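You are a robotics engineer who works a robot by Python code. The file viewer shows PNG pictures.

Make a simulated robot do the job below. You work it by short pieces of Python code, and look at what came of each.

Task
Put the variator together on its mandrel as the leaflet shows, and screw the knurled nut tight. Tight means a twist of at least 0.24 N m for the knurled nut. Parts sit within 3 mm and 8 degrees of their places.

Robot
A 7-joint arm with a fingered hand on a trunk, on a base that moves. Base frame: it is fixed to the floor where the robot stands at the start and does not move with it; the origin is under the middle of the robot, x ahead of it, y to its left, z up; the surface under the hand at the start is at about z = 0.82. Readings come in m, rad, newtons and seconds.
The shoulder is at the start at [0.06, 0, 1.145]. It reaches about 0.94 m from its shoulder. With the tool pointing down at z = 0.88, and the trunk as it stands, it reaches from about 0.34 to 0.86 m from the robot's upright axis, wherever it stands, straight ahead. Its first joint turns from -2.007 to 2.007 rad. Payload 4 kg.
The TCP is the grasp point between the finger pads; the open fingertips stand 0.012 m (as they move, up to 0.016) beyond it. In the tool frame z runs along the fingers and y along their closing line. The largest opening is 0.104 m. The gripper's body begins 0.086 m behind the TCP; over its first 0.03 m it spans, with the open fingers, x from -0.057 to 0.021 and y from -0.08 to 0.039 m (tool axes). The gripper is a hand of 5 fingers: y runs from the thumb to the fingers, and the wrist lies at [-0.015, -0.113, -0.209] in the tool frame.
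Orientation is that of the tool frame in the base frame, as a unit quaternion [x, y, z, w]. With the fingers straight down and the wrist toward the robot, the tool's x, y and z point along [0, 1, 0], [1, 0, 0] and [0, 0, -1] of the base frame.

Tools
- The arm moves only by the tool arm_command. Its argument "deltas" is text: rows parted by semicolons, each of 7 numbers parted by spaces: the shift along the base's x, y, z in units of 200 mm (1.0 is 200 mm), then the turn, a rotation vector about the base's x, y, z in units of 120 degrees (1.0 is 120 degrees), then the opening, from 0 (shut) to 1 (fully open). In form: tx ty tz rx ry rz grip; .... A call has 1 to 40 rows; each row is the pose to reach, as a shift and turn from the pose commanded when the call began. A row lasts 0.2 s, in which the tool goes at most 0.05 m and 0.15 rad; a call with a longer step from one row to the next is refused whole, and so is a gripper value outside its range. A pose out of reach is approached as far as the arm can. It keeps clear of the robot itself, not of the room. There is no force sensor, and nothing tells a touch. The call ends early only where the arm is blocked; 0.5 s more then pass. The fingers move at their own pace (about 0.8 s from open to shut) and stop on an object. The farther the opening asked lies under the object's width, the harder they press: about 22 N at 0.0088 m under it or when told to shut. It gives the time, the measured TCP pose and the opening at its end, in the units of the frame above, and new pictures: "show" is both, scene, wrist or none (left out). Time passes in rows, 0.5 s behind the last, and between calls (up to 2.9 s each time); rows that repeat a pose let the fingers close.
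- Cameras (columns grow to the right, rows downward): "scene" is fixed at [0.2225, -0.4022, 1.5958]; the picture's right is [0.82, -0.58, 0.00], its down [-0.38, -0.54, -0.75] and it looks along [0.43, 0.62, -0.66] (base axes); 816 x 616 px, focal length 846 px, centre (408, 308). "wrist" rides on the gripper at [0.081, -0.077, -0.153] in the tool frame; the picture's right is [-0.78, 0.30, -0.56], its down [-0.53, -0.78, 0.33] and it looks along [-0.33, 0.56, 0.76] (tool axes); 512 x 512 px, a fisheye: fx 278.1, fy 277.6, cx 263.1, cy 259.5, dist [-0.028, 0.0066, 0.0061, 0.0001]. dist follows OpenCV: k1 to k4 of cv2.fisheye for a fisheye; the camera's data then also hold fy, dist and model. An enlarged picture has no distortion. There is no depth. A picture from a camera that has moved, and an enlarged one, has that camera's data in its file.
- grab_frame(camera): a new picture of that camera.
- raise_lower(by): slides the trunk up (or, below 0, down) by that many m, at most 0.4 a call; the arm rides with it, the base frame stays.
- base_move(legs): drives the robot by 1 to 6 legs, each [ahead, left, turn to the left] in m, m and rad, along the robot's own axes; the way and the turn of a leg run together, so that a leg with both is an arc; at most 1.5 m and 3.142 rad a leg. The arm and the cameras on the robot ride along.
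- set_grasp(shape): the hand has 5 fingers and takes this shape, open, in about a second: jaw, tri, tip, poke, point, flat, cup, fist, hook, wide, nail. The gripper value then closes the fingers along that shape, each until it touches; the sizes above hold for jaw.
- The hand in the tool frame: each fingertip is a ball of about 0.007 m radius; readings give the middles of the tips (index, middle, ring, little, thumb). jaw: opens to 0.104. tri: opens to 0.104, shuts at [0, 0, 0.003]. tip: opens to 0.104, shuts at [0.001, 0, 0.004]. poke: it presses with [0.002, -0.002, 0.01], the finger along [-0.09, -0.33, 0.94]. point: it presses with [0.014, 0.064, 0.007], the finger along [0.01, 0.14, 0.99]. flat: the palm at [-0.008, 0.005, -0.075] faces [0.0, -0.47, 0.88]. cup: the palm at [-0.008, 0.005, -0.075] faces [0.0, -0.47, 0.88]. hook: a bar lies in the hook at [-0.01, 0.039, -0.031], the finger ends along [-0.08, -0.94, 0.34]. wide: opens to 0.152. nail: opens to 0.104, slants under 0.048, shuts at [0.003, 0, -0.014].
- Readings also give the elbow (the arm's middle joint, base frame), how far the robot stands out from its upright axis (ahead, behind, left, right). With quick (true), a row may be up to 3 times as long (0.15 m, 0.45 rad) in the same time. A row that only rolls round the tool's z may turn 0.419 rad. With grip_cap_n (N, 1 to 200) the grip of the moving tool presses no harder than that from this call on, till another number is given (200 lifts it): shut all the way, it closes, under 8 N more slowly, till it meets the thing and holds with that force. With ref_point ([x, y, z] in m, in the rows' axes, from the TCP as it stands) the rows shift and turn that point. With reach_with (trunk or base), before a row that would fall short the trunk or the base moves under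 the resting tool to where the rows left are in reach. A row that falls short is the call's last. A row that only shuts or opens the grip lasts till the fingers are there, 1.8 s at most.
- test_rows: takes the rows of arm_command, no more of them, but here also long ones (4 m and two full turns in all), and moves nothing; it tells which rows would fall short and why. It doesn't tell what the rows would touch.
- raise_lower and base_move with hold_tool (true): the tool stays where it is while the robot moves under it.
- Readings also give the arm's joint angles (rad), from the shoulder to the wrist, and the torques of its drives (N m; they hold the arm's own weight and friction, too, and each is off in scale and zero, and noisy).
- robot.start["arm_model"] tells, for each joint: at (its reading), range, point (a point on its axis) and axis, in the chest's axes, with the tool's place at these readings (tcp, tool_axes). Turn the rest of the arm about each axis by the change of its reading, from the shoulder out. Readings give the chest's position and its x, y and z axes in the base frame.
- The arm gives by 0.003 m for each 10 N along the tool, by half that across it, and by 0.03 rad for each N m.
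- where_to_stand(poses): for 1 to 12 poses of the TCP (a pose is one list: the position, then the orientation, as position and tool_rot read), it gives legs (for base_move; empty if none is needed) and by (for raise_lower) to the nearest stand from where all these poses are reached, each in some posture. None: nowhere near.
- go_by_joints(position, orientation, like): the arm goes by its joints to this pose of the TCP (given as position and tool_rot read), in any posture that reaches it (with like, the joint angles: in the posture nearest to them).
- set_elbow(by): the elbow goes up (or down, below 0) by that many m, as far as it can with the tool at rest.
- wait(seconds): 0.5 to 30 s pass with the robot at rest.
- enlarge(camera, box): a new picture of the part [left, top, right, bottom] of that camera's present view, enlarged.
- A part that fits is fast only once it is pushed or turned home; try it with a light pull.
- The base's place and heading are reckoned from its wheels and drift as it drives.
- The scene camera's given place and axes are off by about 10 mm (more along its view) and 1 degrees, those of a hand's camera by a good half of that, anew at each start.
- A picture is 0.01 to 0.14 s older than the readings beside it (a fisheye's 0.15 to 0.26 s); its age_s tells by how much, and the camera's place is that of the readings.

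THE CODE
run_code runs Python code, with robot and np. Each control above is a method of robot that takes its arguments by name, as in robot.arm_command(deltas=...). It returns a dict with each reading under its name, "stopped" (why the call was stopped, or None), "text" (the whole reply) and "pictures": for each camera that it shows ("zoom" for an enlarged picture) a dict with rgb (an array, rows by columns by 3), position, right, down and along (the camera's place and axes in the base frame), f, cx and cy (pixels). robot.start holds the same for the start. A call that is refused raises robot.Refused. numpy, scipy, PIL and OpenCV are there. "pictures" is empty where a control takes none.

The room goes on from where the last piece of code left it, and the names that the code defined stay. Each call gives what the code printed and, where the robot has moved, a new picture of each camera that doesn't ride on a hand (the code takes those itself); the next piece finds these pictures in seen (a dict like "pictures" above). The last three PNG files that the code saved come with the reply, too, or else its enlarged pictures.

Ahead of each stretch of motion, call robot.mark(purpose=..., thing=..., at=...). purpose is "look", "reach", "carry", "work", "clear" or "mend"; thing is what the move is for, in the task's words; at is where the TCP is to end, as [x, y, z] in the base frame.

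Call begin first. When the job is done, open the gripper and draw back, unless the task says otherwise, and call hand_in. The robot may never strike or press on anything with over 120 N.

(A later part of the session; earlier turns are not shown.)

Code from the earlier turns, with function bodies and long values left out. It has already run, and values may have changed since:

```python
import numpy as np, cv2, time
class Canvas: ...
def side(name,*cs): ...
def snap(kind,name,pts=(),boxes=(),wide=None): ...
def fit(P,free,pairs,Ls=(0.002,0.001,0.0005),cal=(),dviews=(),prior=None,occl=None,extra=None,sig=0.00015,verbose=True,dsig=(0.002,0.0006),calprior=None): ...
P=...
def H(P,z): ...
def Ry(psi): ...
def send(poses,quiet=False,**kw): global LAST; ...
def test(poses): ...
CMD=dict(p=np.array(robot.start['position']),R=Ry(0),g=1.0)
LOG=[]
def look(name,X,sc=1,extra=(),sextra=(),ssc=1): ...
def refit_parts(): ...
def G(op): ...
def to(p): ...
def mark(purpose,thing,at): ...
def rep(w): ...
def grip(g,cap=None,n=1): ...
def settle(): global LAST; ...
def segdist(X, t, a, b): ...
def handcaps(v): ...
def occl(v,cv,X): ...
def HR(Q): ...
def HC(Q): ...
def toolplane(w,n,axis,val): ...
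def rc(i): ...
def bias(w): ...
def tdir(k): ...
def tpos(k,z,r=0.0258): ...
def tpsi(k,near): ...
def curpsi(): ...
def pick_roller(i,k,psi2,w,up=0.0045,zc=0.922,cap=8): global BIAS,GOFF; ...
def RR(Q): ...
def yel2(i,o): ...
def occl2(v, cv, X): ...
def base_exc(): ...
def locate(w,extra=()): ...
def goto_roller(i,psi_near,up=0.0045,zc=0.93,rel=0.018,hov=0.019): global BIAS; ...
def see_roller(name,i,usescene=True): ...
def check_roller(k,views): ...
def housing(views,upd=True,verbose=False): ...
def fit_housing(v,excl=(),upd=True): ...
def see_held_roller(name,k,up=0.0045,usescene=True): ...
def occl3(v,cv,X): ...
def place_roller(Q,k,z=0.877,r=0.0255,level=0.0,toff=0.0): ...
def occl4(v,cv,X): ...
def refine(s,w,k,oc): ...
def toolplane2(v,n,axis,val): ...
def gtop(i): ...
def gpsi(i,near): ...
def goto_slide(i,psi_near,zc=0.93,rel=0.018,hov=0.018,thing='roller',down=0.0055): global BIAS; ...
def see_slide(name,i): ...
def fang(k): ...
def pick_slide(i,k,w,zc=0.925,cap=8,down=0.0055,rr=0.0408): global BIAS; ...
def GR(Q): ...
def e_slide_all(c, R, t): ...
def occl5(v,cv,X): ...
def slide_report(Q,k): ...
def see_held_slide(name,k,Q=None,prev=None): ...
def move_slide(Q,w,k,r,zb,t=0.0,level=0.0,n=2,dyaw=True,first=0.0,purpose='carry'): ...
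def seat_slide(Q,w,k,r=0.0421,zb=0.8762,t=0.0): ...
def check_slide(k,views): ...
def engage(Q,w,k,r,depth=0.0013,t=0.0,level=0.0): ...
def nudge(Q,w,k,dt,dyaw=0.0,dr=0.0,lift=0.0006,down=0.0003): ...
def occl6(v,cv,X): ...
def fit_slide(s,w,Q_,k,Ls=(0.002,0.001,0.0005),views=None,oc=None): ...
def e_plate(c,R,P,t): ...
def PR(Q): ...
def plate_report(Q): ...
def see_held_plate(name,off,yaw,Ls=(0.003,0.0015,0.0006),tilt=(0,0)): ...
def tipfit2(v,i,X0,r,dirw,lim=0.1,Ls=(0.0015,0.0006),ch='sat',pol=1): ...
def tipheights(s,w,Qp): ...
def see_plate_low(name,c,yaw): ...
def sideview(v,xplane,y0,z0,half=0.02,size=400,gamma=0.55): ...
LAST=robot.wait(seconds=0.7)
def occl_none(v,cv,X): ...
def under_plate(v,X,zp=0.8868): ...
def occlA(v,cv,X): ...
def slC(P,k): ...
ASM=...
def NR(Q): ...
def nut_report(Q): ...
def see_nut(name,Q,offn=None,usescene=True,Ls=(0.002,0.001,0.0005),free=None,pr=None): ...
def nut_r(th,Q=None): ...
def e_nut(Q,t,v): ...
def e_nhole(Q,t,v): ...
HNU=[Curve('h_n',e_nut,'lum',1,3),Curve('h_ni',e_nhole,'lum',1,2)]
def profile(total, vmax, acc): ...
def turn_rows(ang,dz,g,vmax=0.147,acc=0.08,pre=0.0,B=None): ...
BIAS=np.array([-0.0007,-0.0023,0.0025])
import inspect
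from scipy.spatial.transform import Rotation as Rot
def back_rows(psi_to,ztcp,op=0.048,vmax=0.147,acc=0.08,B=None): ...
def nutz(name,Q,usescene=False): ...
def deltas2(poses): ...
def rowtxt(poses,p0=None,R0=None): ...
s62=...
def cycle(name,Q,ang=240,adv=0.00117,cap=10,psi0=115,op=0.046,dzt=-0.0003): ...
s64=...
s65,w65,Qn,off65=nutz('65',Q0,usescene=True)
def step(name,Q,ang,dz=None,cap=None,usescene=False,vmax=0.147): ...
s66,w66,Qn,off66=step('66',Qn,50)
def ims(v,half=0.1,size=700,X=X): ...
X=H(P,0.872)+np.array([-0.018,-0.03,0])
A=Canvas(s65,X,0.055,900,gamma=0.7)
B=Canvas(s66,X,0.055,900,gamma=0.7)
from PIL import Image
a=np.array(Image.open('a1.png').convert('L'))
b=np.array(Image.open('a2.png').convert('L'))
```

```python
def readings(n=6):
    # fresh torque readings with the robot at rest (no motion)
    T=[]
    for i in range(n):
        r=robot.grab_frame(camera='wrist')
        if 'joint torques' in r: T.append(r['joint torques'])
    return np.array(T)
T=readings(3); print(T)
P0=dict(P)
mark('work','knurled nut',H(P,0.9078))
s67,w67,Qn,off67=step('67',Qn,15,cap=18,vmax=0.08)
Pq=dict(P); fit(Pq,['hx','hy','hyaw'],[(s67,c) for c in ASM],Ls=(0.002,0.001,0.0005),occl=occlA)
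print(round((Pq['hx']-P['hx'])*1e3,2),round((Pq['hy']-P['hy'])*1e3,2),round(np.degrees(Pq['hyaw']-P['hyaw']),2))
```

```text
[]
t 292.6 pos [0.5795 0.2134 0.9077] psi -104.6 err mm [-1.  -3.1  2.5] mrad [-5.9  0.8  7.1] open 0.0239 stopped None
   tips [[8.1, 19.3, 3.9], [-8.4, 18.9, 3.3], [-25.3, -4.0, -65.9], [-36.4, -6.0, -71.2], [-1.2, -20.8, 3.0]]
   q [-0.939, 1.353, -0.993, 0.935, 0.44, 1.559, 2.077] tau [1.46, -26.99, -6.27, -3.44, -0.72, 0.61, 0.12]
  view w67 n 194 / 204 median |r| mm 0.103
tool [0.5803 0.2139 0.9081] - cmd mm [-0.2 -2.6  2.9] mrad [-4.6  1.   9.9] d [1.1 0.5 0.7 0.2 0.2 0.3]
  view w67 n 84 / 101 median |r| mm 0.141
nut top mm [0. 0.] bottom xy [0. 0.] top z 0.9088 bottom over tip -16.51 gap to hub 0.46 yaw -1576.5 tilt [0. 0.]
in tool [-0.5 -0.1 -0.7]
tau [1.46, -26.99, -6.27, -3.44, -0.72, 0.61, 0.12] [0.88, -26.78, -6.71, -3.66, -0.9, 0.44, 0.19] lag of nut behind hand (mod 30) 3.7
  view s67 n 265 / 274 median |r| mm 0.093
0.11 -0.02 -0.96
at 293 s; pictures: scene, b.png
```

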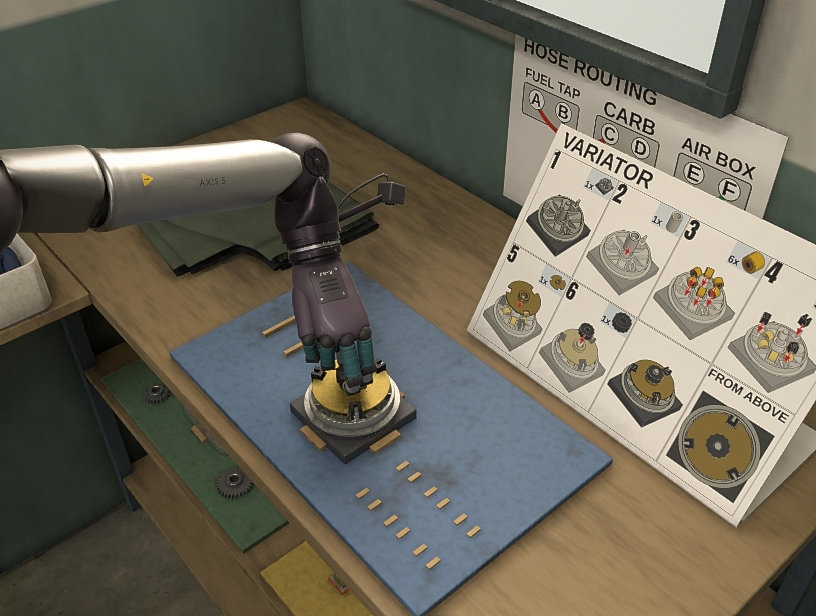

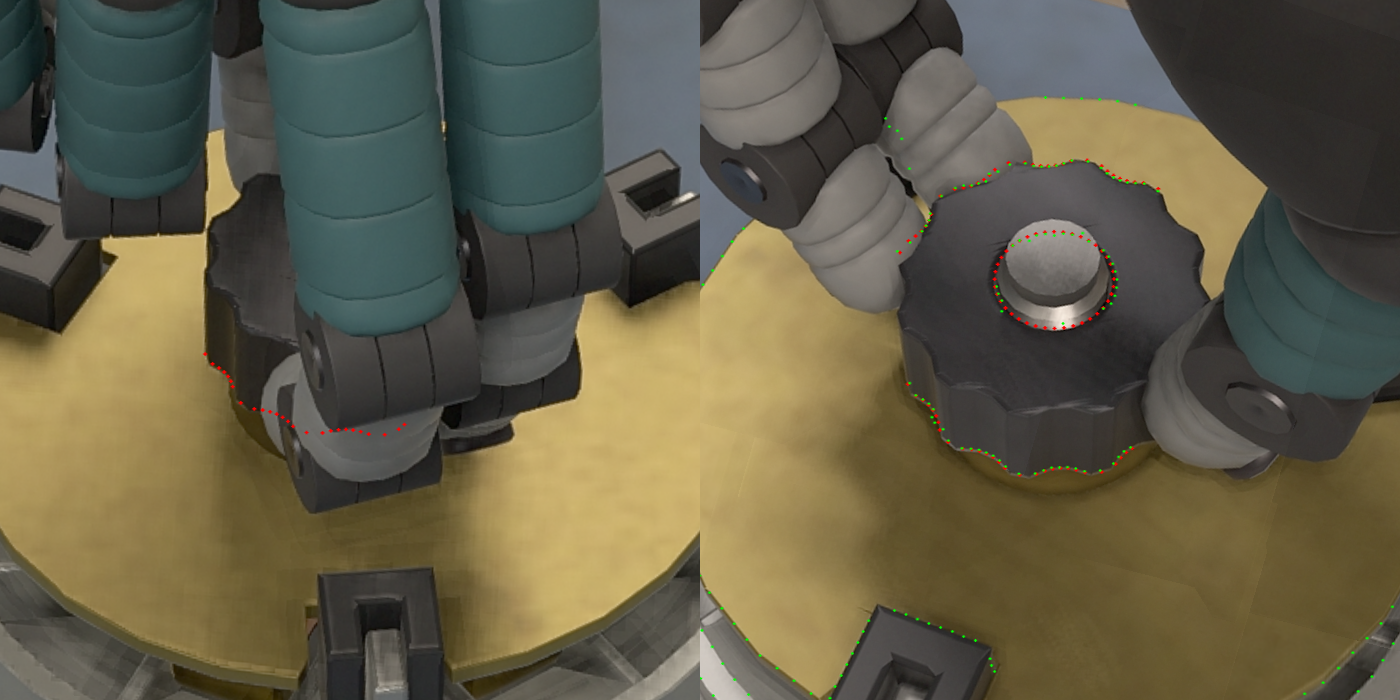

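```python
mark('work','knurled nut',H(P,0.9078))
s68,w68,Qn,off68=step('68',Qn,20,cap=25,vmax=0.08,dz=0)
Pq=dict(P); fit(Pq,['hx','hy','hyaw'],[(s68,c) for c in ASM],Ls=(0.002,0.001,0.0005),occl=occlA)
print(round((Pq['hx']-P['hx'])*1e3,2),round((Pq['hy']-P['hy'])*1e3,2),round(np.degrees(Pq['hyaw']-P['hyaw']),2))
```

```text
t 294.6 pos [0.5796 0.2136 0.9078] psi -124.4 err mm [-0.9 -2.9  2.6] mrad [-7.   4.3  9.7] open 0.0221 stopped None
   tips [[8.5, 19.4, 3.3], [-7.9, 19.9, 3.6], [-25.3, -4.0, -65.9], [-36.4, -6.0, -71.2], [-4.1, -21.2, 2.6]]
   q [-0.81, 1.398, -0.963, 0.744, 0.541, 1.787, 2.377] tau [1.29, -28.19, -5.79, -4.78, -0.5, 0.79, 0.29]
  view w68 n 205 / 222 median |r| mm 0.093
tool [0.5804 0.2141 0.9079] - cmd mm [-0.1 -2.4  2.7] mrad [-6.4  4.4 15.2] d [ 0.1  0.4  3.4  0.6 -0.2  0.2]
  view w68 n 85 / 100 median |r| mm 0.14
nut top mm [0. 0.] bottom xy [0. 0.] top z 0.9086 bottom over tip -16.68 gap to hub 0.30 yaw -1588.7 tilt [0. 0.]
in tool [-0.6  0.2 -0.7]
tau [1.29, -28.19, -5.79, -4.78, -0.5, 0.79, 0.29] [1.16, -29.12, -6.0, -4.03, -0.85, 0.51, 0.35] lag of nut behind hand (mod 30) 7.8
  view s68 n 283 / 298 median |r| mm 0.098
0.11 -0.03 -0.91
at 295 s; pictures: scene, b.png
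```

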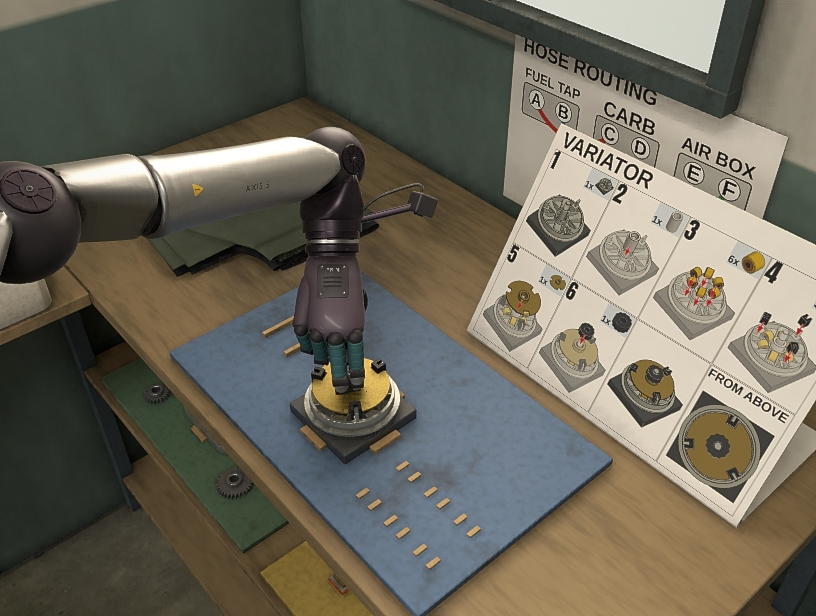

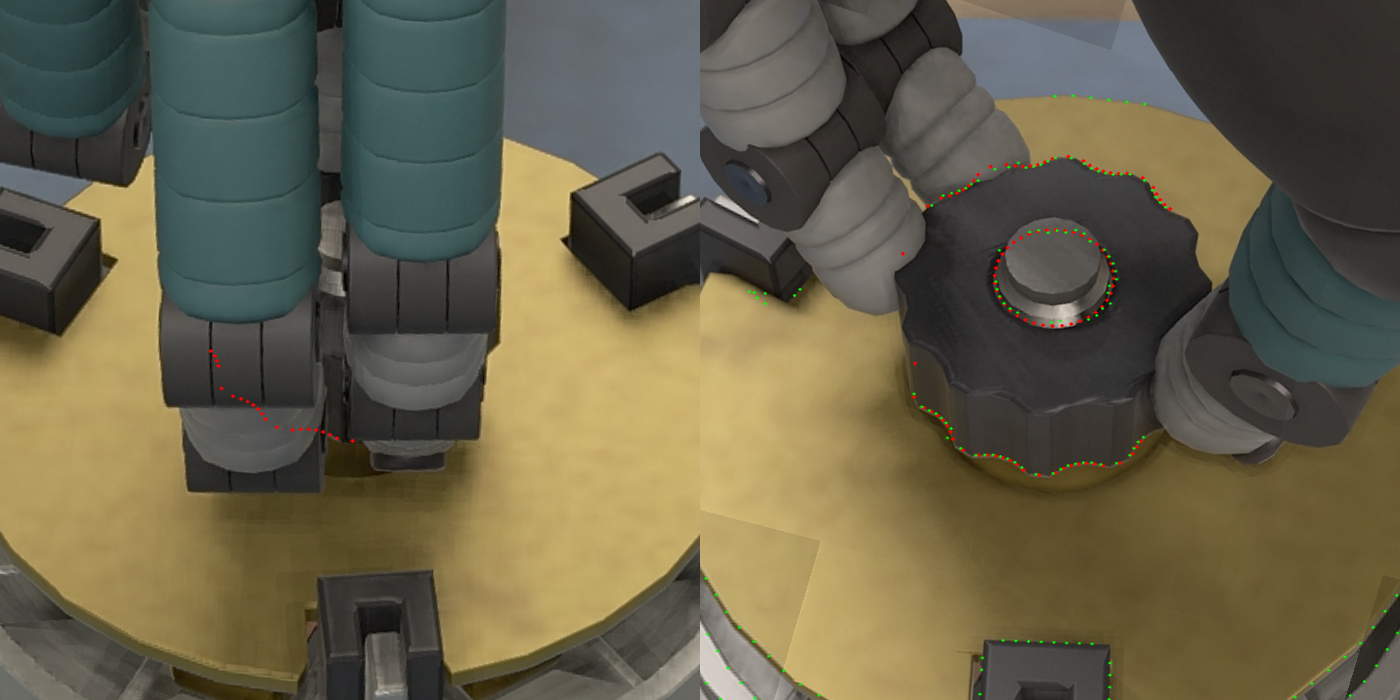

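```python
AM=robot.start['arm_model']
def fk(r):
    q=np.array(r['joint angles']); pts=[np.array(p) for p in AM['point']]; ax=[np.array(a)/np.linalg.norm(a) for a in AM['axis']]; tcp=np.array(AM['tcp'])
    for j in range(7):
        Rj=Rot.from_rotvec(ax[j]*(q[j]-AM['at'][j])).as_matrix()
        for k in range(j+1,7): pts[k]=pts[j]+Rj@(pts[k]-pts[j]); ax[k]=Rj@ax[k]
        tcp=pts[j]+Rj@(tcp-pts[j])
    C=np.array(r['chest axes']).T; c=np.array(r['chest position'])
    return [c+C@p for p in pts],[C@a for a in ax],c+C@tcp
def jac(r):
    pts,ax,tcp=fk(r); X=tcp-[0,0,0.004]
    return np.array([np.r_[np.cross(a,X-p),a] for p,a in zip(pts,ax)])  # tau = J @ [F,M] applied by hand on nut
J=jac(LAST); print(fk(LAST)[2]); print(J.round(3))
base=np.array([[0.61,-26.74,-4.31,-4.25,-0.3,0.78,0.09],[0.76,-25.91,-4.33,-4.33,-0.39,0.85,0.09],[-0.18,-28.01,-3.91,-4.71,0.23,0.13,0.11],[-0.49,-28.64,-4.31,-5.86,0.16,0.49,0.08],[0.01,-27.18,-4.69,-5.14,-0.1,0.14,0.1]])
now=np.array([[1.29,-28.19,-5.79,-4.78,-0.5,0.79,0.29],[1.16,-29.12,-6.0,-4.03,-0.85,0.51,0.35]])
def wrench(d,J,sM=0.1):
    sig=np.array([0.35,0.6,0.3,0.3,0.12,0.12,0.035]); pri=np.array([10,10,10,sM,sM,2.])
    A=np.vstack([J/sig[:,None],np.diag(1/pri)]); b=np.r_[d/sig,np.zeros(6)]
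    C=np.linalg.inv(A.T@A); x=C@A.T@b
    return x,np.sqrt(np.diag(C))
for sM in (0.02,0.1):
    x,s=wrench(now.mean(0)-base.mean(0),J,sM); print(x.round(3),s.round(3))
for b in base: print(wrench(b-base.mean(0),J,0.05)[0].round(2))
```

```text
[0.57814088 0.21392337 0.90927673]
[[ 0.213 -0.518  0.    -0.001 -0.001 -1.   ]
 [-0.167 -0.176 -0.511 -0.724  0.689 -0.   ]
 [-0.209  0.253 -0.225  0.679  0.714  0.171]
 [-0.179 -0.322 -0.127 -0.317  0.495 -0.809]
 [-0.067  0.215 -0.088  0.948  0.19  -0.255]
 [-0.227 -0.039  0.074 -0.286  0.861 -0.421]
 [ 0.024 -0.031  0.009 -0.34  -0.502 -0.795]]
[ 7.070e-01 -1.804e+00  2.919e+00  1.000e-03 -0.000e+00 -1.620e-01] [0.445 0.41  0.688 0.02  0.02  0.047]
[ 0.671 -1.84   2.945  0.015 -0.009 -0.162] [0.601 0.456 0.709 0.087 0.095 0.069]
[-1.17 -1.37 -0.18 -0.    0.    0.02]
[-1.37 -1.77 -0.46 -0.01 -0.    0.04]
[ 0.83  0.99 -1.08  0.01 -0.   -0.05]
[ 0.41  1.84  1.88  0.01  0.01 -0.03]
[ 1.3   0.3  -0.15 -0.01 -0.    0.03]
at 295 s; pictures: none, as the robot has not moved
```

```python
print(test(turn_rows(-20,0,0,vmax=0.08)))
mark('work','knurled nut',H(P,0.9078))
s69,w69,Qn,off69=step('69',Qn,20,vmax=0.08,dz=0)
Pq=dict(P); fit(Pq,['hx','hy','hyaw'],[(s69,c) for c in ASM],Ls=(0.002,0.001,0.0005),occl=occlA)
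print(round((Pq['hx']-P['hx'])*1e3,2),round((Pq['hy']-P['hy'])*1e3,2),round(np.degrees(Pq['hyaw']-P['hyaw']),2))
L69=[LOG[-1][1]['joint torques'],LAST['joint torques']]; J69=jac(LAST)
```

```text
every row is in reach
fingertips at the last pose, as now bent (base frame): [[0.568, 0.197, 0.903], [0.558, 0.21, 0.903], [0.568, 0.237, 0.973], [0.563, 0.248, 0.978], [0.595, 0.229, 0.904]]
t 296.6 pos [0.5781 0.21   0.9065] psi -144.9 err mm [-2.4 -6.5  1.3] mrad [-6.2  5.5  2.2] open 0.0199 stopped None
   tips [[7.1, 14.2, 1.9], [-10.4, 14.9, 2.5], [-25.3, -4.0, -65.9], [-36.4, -6.0, -71.2], [17.6, 3.8, -5.9]]
   q [-0.688, 1.426, -0.911, 0.613, 0.67, 1.936, 2.712] tau [-2.65, -33.57, -2.85, -10.73, 1.59, -0.45, -0.07]
  view w69 n 217 / 224 median |r| mm 0.108
tool [0.5787 0.2079 0.9069] - cmd mm [-1.8 -8.6  1.7] mrad [-5.   5.3 -4.6] d [-0.3 -0.5  4.8  0.1 -0.5  0.6]
  view w69 n 22 / 29 median |r| mm 0.125
nut top mm [0. 0.] bottom xy [0. 0.] top z 0.9073 bottom over tip -18.04 gap to hub -1.06 yaw -1615.3 tilt [0. 0.]
in tool [-4.6 -4.5 -0.4]
tau [-2.65, -33.57, -2.85, -10.73, 1.59, -0.45, -0.07] [-3.54, -33.89, -2.45, -11.92, 2.09, -0.91, -0.19] lag of nut behind hand (mod 30) -6.6
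  view s69 n 258 / 276 median |r| mm 0.095
0.19 0.0 -0.92
at 297 s; pictures: scene, b.png
```

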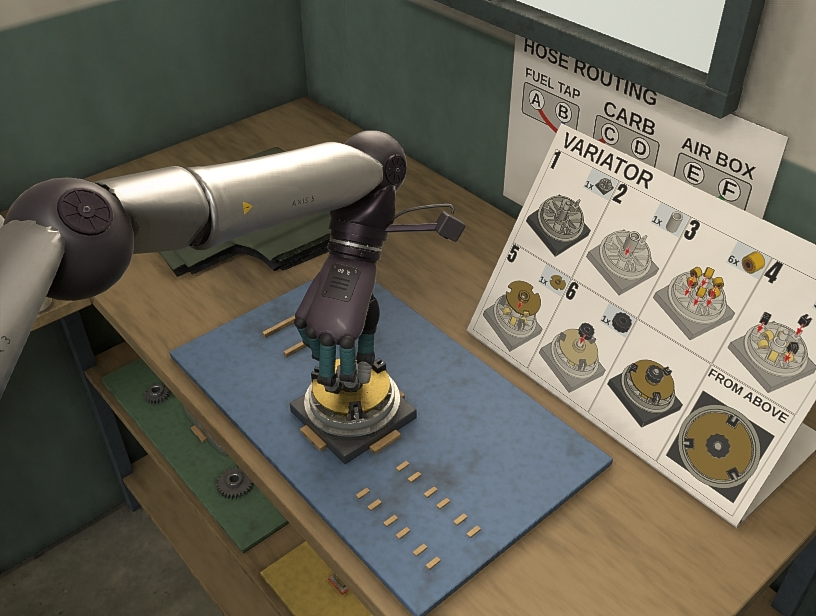

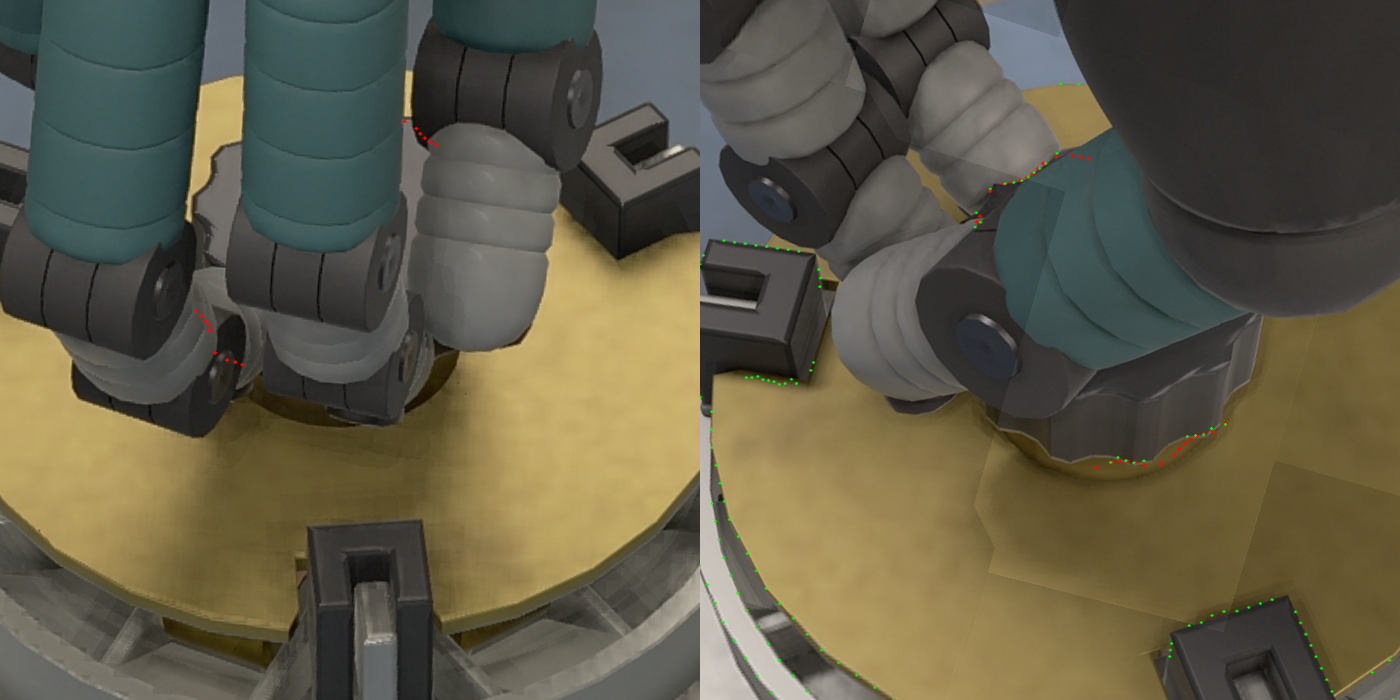

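```python
mark('mend','knurled nut',CMD['p']+BIAS)
grip(G(0.046)); settle()
Q0=dict(Qn); Q0['cz']=0.9086; Q0['ya']=np.radians(-1595)
s70,w70,Qn,off70=nutz('70',Q0)
print(LOG[-1][1]['joint torques'],LAST['joint torques'],LAST['fingertips'])
```

```text
t 298.5 pos [0.5793 0.2153 0.9078] psi -145.0 err mm [-1.2 -1.2  2.6] mrad [ 2.7  0.9 -0.5] open 0.0477 stopped None
   tips [[8.8, 29.3, 3.6], [-8.6, 31.1, 3.9], [-24.5, -6.5, -55.8], [-35.6, -9.2, -62.1], [-0.7, -30.9, 3.4]]
   q [-0.686, 1.426, -0.909, 0.6, 0.677, 1.937, 2.721] tau [0.08, -28.63, -3.9, -5.42, -0.23, 0.95, 0.08]
  view w70 n 199 / 205 median |r| mm 0.089
tool [0.58   0.2144 0.9073] - cmd mm [-0.5 -2.1  2.1] mrad [2.8 1.4 4.2] d [ 1.1  0.2  3.6  0.4 -0.1 -0.5]
  view w70 n 91 / 113 median |r| mm 0.124
nut top mm [0. 0.] bottom xy [0. 0.] top z 0.9086 bottom over tip -16.69 gap to hub 0.28 yaw -1591.3 tilt [0. 0.]
in tool [ 0.   0.3 -1.3]
[0.08, -28.63, -3.9, -5.42, -0.23, 0.95, 0.08] [-0.27, -28.71, -3.9, -5.7, -0.14, 0.97, 0.09] [[0.0088, 0.0293, 0.0036], [-0.0086, 0.0311, 0.0039], [-0.0245, -0.0065, -0.0558], [-0.0356, -0.0092, -0.0621], [-0.0007, -0.0309, 0.0034]]
at 299 s; pictures: scene, b.png
```

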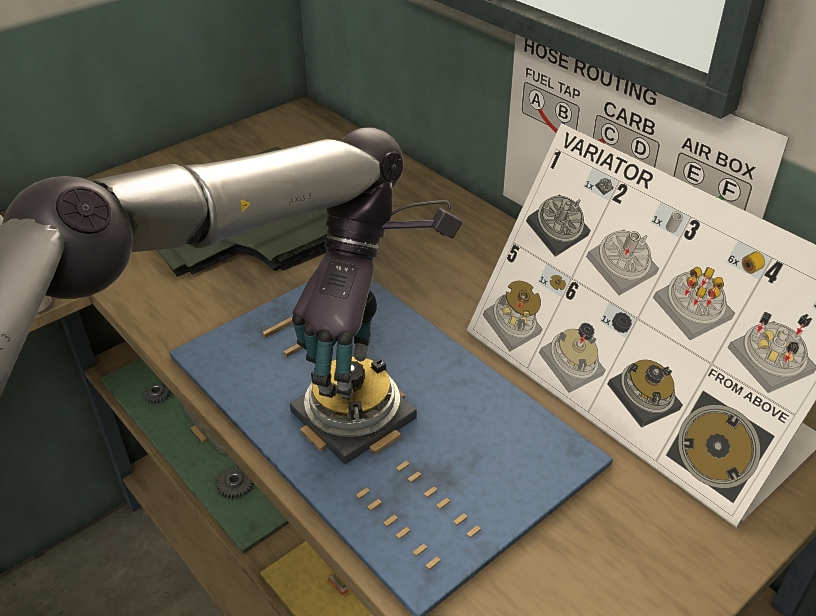

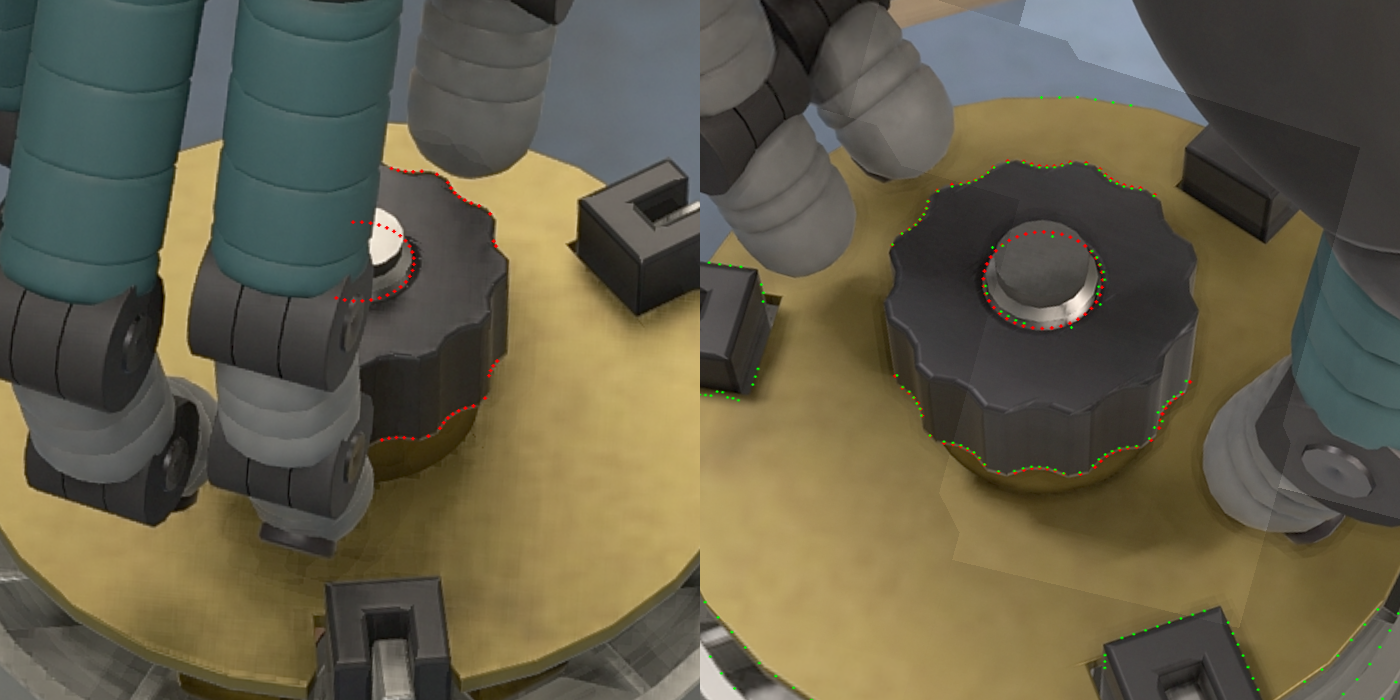

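```python
from scipy.optimize import least_squares
def fkR(r):
    q=np.array(r['joint angles']); pts=[np.array(p) for p in AM['point']]; ax=[np.array(a)/np.linalg.norm(a) for a in AM['axis']]; Rs=[]; Rc=np.eye(3)
    for j in range(7):
        Rj=Rot.from_rotvec(ax[j]*(q[j]-AM['at'][j])).as_matrix(); Rc=Rj@Rc; Rs.append(Rc)
        for k in range(j+1,7): ax[k]=Rj@ax[k]
    C=np.array(r['chest axes']).T
    return [C@a for a in ax],[C@R for R in Rs]
def Yg(r):
    ax,Rs=fkR(r); Y=np.zeros((7,21)); g=np.array([0,0,9.81])
    for j in range(7):
        for k in range(j,7): Y[j,3*k:3*k+3]=Rs[k].T@np.cross(g,ax[j])
    return Y
D=[l[1] for l in LOG if 'joint torques' in l[1] and l[1]['time_s']<299]
print(len(D))
free=[i for i,r in enumerate(D) if r['time_s']<185 or r['opening']>0.04]
Ys=np.array([Yg(D[i]) for i in free]); Ts=np.array([D[i]['joint torques'] for i in free])
SG=np.array([np.sign(np.array(D[i]['joint angles'])-np.array(D[max(i-1,0)]['joint angles'])) for i in free])
sig0=np.array([0.4,0.6,0.3,0.3,0.12,0.12,0.035])
def mod(x,Y): return (Y@x[:21])*(1+x[21:28])+x[28:35]
def res(x): return np.r_[((mod(x,Ys)-Ts)/sig0).ravel(),x[:21]/5,x[21:28]/0.05,x[28:35]/1]
GX=least_squares(res,np.zeros(35),loss='soft_l1').x
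E=Ts-mod(GX,Ys); print('mad',(1.48*np.median(abs(E),0)).round(3),'scale',GX[21:28].round(3),'off',GX[28:].round(2))
print('fric',np.median(E*SG,0).round(3))
def wr(r,T=None,sM=0.04):
    T=np.array(r['joint torques']) if T is None else np.array(T)
    d=(T-mod(GX,Yg(r)))/(1+GX[21:28]); x,s=wrench(d,jac(r),sM); Rt=Rot.from_quat(r['tool_rot']).as_matrix()
    return 'res %s F_tool %s Mcw %.3f +- %.3f'%(d.round(2),(Rt.T@x[:3]).round(1),-x[5],s[5])
np.set_printoptions(suppress=True,linewidth=200)
for r in D[-20:]: print(r['time_s'],r['opening'],wr(r))
```

```text
115
mad [0.416 0.569 0.409 0.481 0.077 0.121 0.045] scale [ 0.001  0.011 -0.089  0.027  0.004 -0.001  0.   ] off [ 0.12 -0.41 -0.01 -0.08  0.26  0.29  0.08]
fric [0. 0. 0. 0. 0. 0. 0.]
191.7 0.0267 res [-0.35 -0.55 -0.18 -1.07  0.24 -0.24  0.05] F_tool [ 1.3 -0.6 -0.9] Mcw 0.011 +- 0.049
193.6 0.0273 res [-0.63  0.07  0.71  0.81  0.4   0.31 -0.02] F_tool [-1.2 -1.3  1. ] Mcw 0.065 +- 0.049
196.2 0.0269 res [-0.06  1.63  1.57  0.21  0.68  0.14 -0.07] F_tool [-1.8  0.2  3.5] Mcw 0.050 +- 0.050
204.2 0.0487 res [-0.46  0.18  0.12 -0.29  0.07  0.16 -0.04] F_tool [ 0.2  0.1 -0.4] Mcw -0.070 +- 0.049
212.4 0.0269 res [0.5  0.91 0.68 0.49 0.17 0.06 0.03] F_tool [-0.3  0.7  2. ] Mcw 0.074 +- 0.051
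220.4 0.0479 res [-0.46  0.47  0.49 -0.15  0.09  0.11  0.  ] F_tool [ 0.1  0.4 -0.6] Mcw -0.028 +- 0.049
228.1 0.0265 res [0.65 1.71 0.67 0.43 0.08 0.13 0.03] F_tool [-0.2  1.2  2.3] Mcw 0.061 +- 0.051
236.2 0.0486 res [ 0.41  0.57  0.18  0.52  0.08 -0.03 -0.06] F_tool [0.1 0.2 0.1] Mcw -0.065 +- 0.049
243.8 0.0262 res [-0.29 -0.35  1.18 -0.04  0.7  -0.58  0.05] F_tool [-0.  -2.4  2.9] Mcw 0.150 +- 0.051
251.9 0.0468 res [-0.28 -0.5  -0.24 -0.15  0.    0.15 -0.  ] F_tool [ 0.4 -0.1 -0.2] Mcw -0.024 +- 0.049
259.2 0.0264 res [-0.6  -0.98  0.71 -1.1   0.63 -0.23  0.02] F_tool [-0.8 -2.8  0. ] Mcw 0.124 +- 0.051
267.0 0.0471 res [-0.29 -0.48  0.01  0.47 -0.01  0.14  0.04] F_tool [ 0.7  0.3 -0.1] Mcw 0.007 +- 0.049
274.7 0.0277 res [-0.1   0.51  0.2  -0.29  0.37 -0.58  0.04] F_tool [ 0.8 -2.   2. ] Mcw 0.068 +- 0.051
282.9 0.0459 res [-0.42  0.23  0.05 -0.06 -0.04  0.07 -0.01] F_tool [0.1 0.2 0.2] Mcw -0.025 +- 0.049
288.4 0.0247 res [-0.86 -0.72 -0.9  -2.23  0.16 -0.53  0.16] F_tool [ 2.5 -0.4 -2.9] Mcw 0.067 +- 0.049
290.7 0.0248 res [ 0.77 -0.96 -0.68 -0.47 -0.23 -0.31  0.1 ] F_tool [ 1.7  0.2 -1. ] Mcw 0.036 +- 0.049
292.6 0.0239 res [ 1.34 -0.51 -0.27  1.08 -0.07  0.09  0.06] F_tool [0.3 1.6 0.7] Mcw 0.070 +- 0.050
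294.6 0.0221 res [ 1.17 -0.48 -1.01  0.05 -0.03  0.07  0.23] F_tool [ 1.   0.  -1.1] Mcw 0.257 +- 0.051
296.6 0.0199 res [-2.76 -5.07  1.02 -5.34  1.77 -1.33 -0.13] F_tool [ -4.4 -12.   -4.7] Mcw 0.196 +- 0.053
298.5 0.0477 res [-0.03 -0.1  -0.22 -0.13 -0.06  0.08  0.02] F_tool [ 0.1  0.1 -0.7] Mcw 0.010 +- 0.052
at 299 s; pictures: none, as the robot has not moved
```

```python
print([round(np.degrees(fang(k))) for k in range(3)])
ps0=curpsi(); p0=CMD['p'].copy(); p1=H(P,0.9048)-BIAS
th=profile(np.radians(60),0.147,0.08); rows=[]
for j,a in enumerate(th):
    u=a/th[-1]; v=np.clip((u-0.45)/0.55,0,1)
    rows.append((p0+(p1-p0)*v,Ry(ps0+np.degrees(a)),G(0.046 if u<0.4 else 0.041)))
mark('reach','knurled nut',p1+BIAS)
send(rows)
Tfree=LAST['joint torques']
mark('work','knurled nut',p1+BIAS)
send([(CMD['p'].copy(),CMD['R'].copy(),0)]+turn_rows(-15,0,0,vmax=0.08),grip_cap_n=25); r1=LAST; settle()
def report(name,Q,r1):
    s,w,Q,off=nutz(name,Q)
    print(wr(r1)); print(wr(LAST)); print(wr(LAST,(np.array(r1['joint torques'])+LAST['joint torques'])/2)); print(LAST['fingertips'])
    return s,w,Q,off
s71,w71,Qn,off71=report('71',Qn,r1)
```

```text
[6, 126, 246]
t 301.2 pos [0.5786 0.2158 0.9046] psi -84.8 err mm [-1.9 -0.7  2.3] mrad [-2.2  3.9  2.8] open 0.0418 stopped None
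   tips [[9.2, 28.1, 4.3], [-8.7, 28.0, 4.6], [-24.9, -7.3, -55.3], [-37.2, -7.8, -62.2], [-0.2, -28.0, 1.4]]
   q [-1.045, 1.293, -0.984, 1.129, 0.356, 1.286, 1.812] tau [0.53, -25.8, -6.56, -4.08, -0.81, 0.17, 0.03]
t 303.5 pos [0.5804 0.215  0.9045] psi -99.5 err mm [-0.1 -1.5  2.2] mrad [-8.   0.7  8.4] open 0.0245 stopped None
   tips [[10.2, 18.3, 4.1], [-9.1, 19.5, 3.0], [-24.9, -5.6, -63.3], [-36.9, -6.8, -69.0], [-4.2, -20.6, 2.1]]
   q [-0.965, 1.34, -0.984, 0.981, 0.408, 1.491, 2.014] tau [-0.55, -26.83, -5.98, -5.22, -0.05, 0.72, 0.16]
  view w71 n 187 / 199 median |r| mm 0.113
tool [0.58   0.2141 0.9048] - cmd mm [-0.5 -2.4  2.5] mrad [-6.5  1.9 11.5] d [ 0.5  0.6  3.   0.  -1.4  0.7]
  view w71 n 90 / 103 median |r| mm 0.127
nut top mm [0. 0.] bottom xy [0. 0.] top z 0.9088 bottom over tip -16.48 gap to hub 0.49 yaw -1591.9 tilt [0. 0.]
in tool [-0.3 -0.  -4.1]
res [-0.65 -0.66  0.25 -0.64  0.62  0.25  0.1 ] F_tool [-1.1 -1.9 -0.7] Mcw 0.225 +- 0.050
res [-1.07 -1.79  0.44 -0.34  0.56 -0.2   0.12] F_tool [-0.1 -2.4 -0.3] Mcw 0.192 +- 0.050
res [-0.86 -1.23  0.34 -0.49  0.59  0.02  0.11] F_tool [-0.6 -2.2 -0.5] Mcw 0.208 +- 0.050
[[0.009, 0.0181, 0.004], [-0.0097, 0.0189, 0.0025], [-0.0247, -0.0037, -0.0666], [-0.0368, -0.0063, -0.071], [-0.0042, -0.0206, 0.0021]]
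at 304 s; pictures: scene, b.png
```

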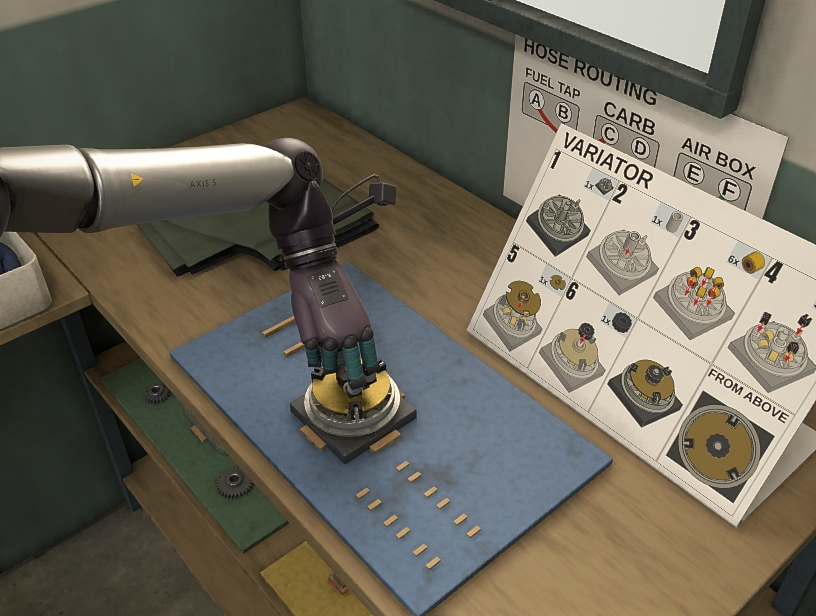

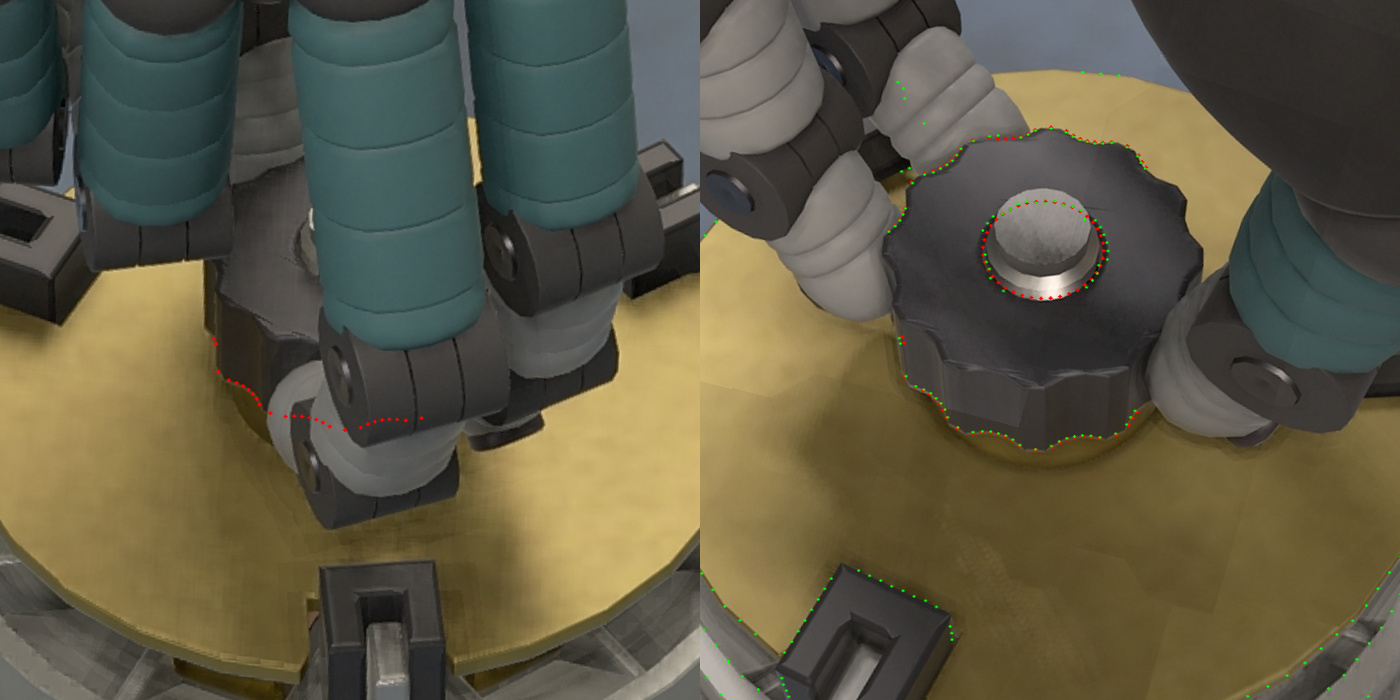

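```python
mark('work','knurled nut',CMD['p']+BIAS)
send(turn_rows(-7,0,0,vmax=0.08,acc=0.06)); r1=LAST; settle()
s72,w72,Qn,off72=report('72',Qn,r1)
```

```text
t 305.1 pos [0.5782 0.216  0.9036] psi -106.2 err mm [-2.3 -0.5  1.3] mrad [-4.   0.6 13.8] open 0.0236 stopped None
   tips [[10.3, 19.6, 4.1], [-9.7, 18.9, 2.5], [-24.7, -3.7, -66.6], [-36.8, -6.3, -71.0], [-4.2, -20.6, 2.1]]
   q [-0.925, 1.356, -0.977, 0.916, 0.44, 1.576, 2.11] tau [1.59, -27.47, -6.74, -5.6, -0.62, -0.1, 0.27]
  view w72 n 182 / 191 median |r| mm 0.106
tool [0.5795 0.2148 0.9045] - cmd mm [-1.  -1.7  2.2] mrad [-4.1  0.2 14.1] d [ 0.8  1.5  2.1 -0.1 -0.   0.1]
  view w72 n 81 / 97 median |r| mm 0.118
nut top mm [0. 0.] bottom xy [0. 0.] top z 0.9088 bottom over tip -16.58 gap to hub 0.40 yaw -1592.2 tilt [0. 0.]
in tool [ 0.5  0.5 -4.2]
res [ 1.46 -0.84 -0.96 -0.93  0.01 -0.64  0.21] F_tool [ 3.2 -1.2 -0.2] Mcw 0.158 +- 0.050
res [ 0.07 -0.26 -0.24 -0.83  0.21 -0.03  0.15] F_tool [ 0.4 -1.3 -0.8] Mcw 0.190 +- 0.050
res [ 0.77 -0.54 -0.6  -0.88  0.11 -0.33  0.18] F_tool [ 1.8 -1.2 -0.5] Mcw 0.174 +- 0.050
[[0.0087, 0.0185, 0.0041], [-0.0097, 0.0189, 0.0025], [-0.0247, -0.0037, -0.0666], [-0.0368, -0.0063, -0.071], [0.0035, -0.0208, 0.0023]]
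at 306 s; pictures: scene, b.png
```

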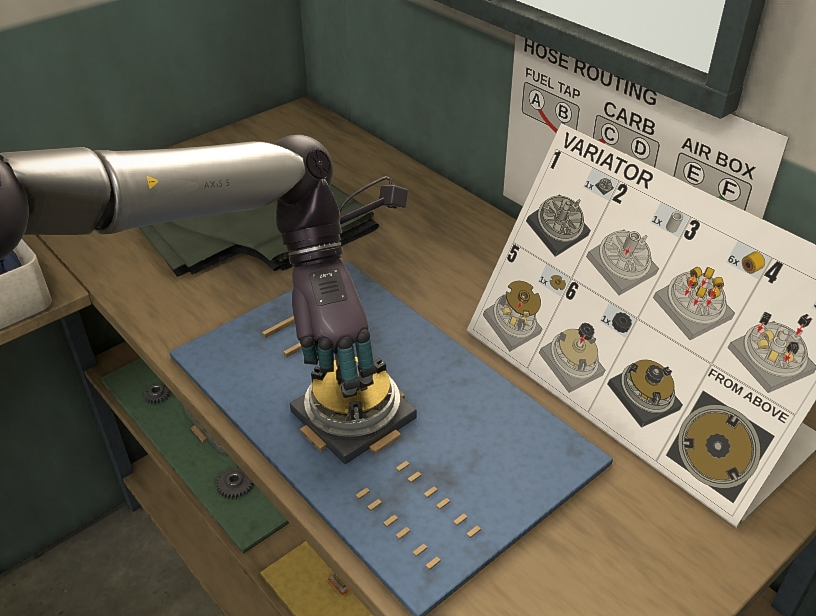

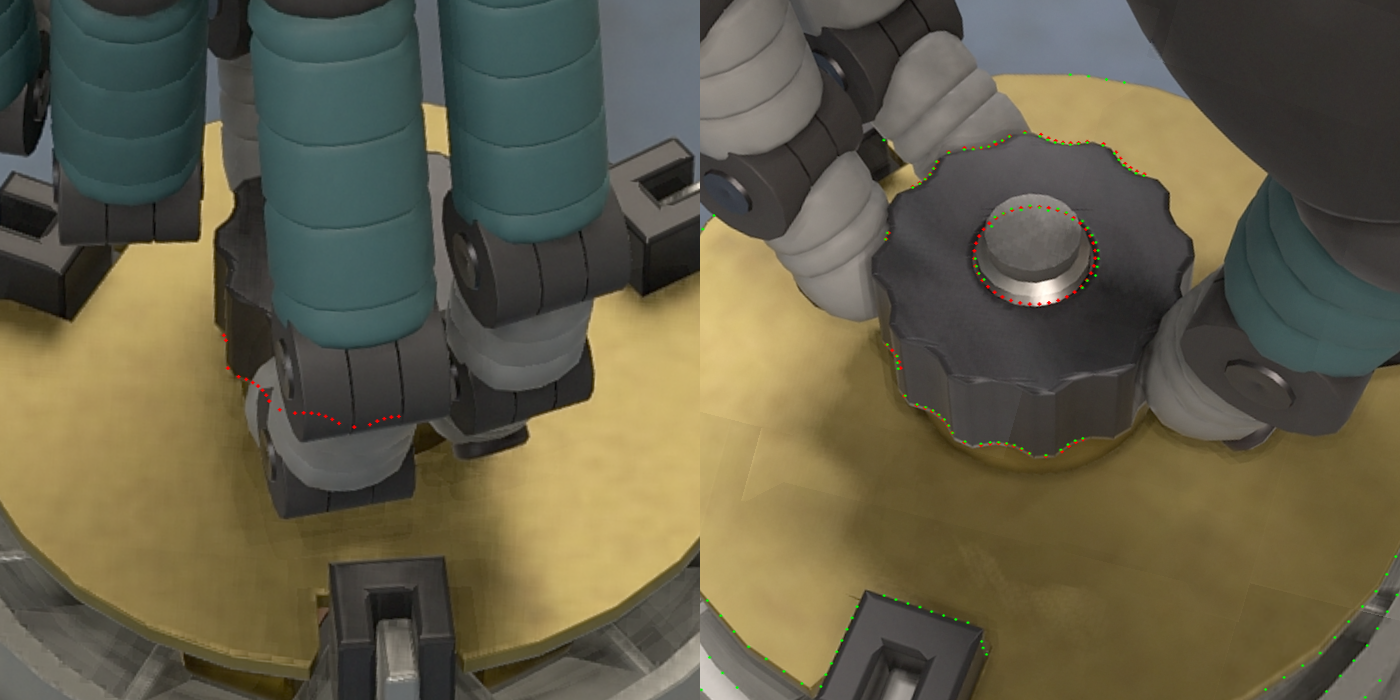

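```python
TT=[]
for i in range(3):
    LAST=robot.wait(seconds=0.5); TT.append(LAST['joint torques']); print(LAST['opening'],LAST['fingertips'][:2],LAST['fingertips'][4],LAST['joint torques'])
print(wr(LAST,np.mean(TT,0)))
s73,w73,Qn,off73=nutz('73',Qn)
print(HNU if len(str(HNU))<1500 else [type(c) for c in HNU])
```

```text
0.0242 [[0.0087, 0.0185, 0.0041], [-0.0097, 0.0189, 0.0025]] [0.005, -0.0211, 0.0019] [0.94, -27.78, -6.59, -4.94, -0.62, 0.31, 0.23]
0.0242 [[0.0087, 0.0185, 0.0041], [-0.0097, 0.0189, 0.0025]] [0.005, -0.0211, 0.0019] [0.84, -27.59, -6.21, -4.88, -0.63, 0.56, 0.21]
0.0239 [[0.0087, 0.0185, 0.0041], [-0.0097, 0.0189, 0.0025]] [0.0042, -0.0206, 0.0021] [0.27, -26.9, -5.94, -4.85, -0.57, 0.78, 0.15]
res [ 0.57 -0.77 -0.43 -0.23  0.02  0.01  0.14] F_tool [ 0.5 -0.3 -0.9] Mcw 0.156 +- 0.050
  view w73 n 190 / 197 median |r| mm 0.114
tool [0.5809 0.214  0.9046] - cmd mm [ 0.4 -2.5  2.3] mrad [-3.4 -0.6  6.4] d [ 0.8  1.1  1.9  0.4 -0.   0.5]
  view w73 n 79 / 93 median |r| mm 0.118
nut top mm [0. 0.] bottom xy [0. 0.] top z 0.9087 bottom over tip -16.64 gap to hub 0.34 yaw -1592.1 tilt [0. 0.]
in tool [-1.1  0.2 -4.1]
[<Curve object at 0x7f8d62994950>, <Curve object at 0x7f8d62994b50>]
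at 307 s; pictures: scene, b.png
```

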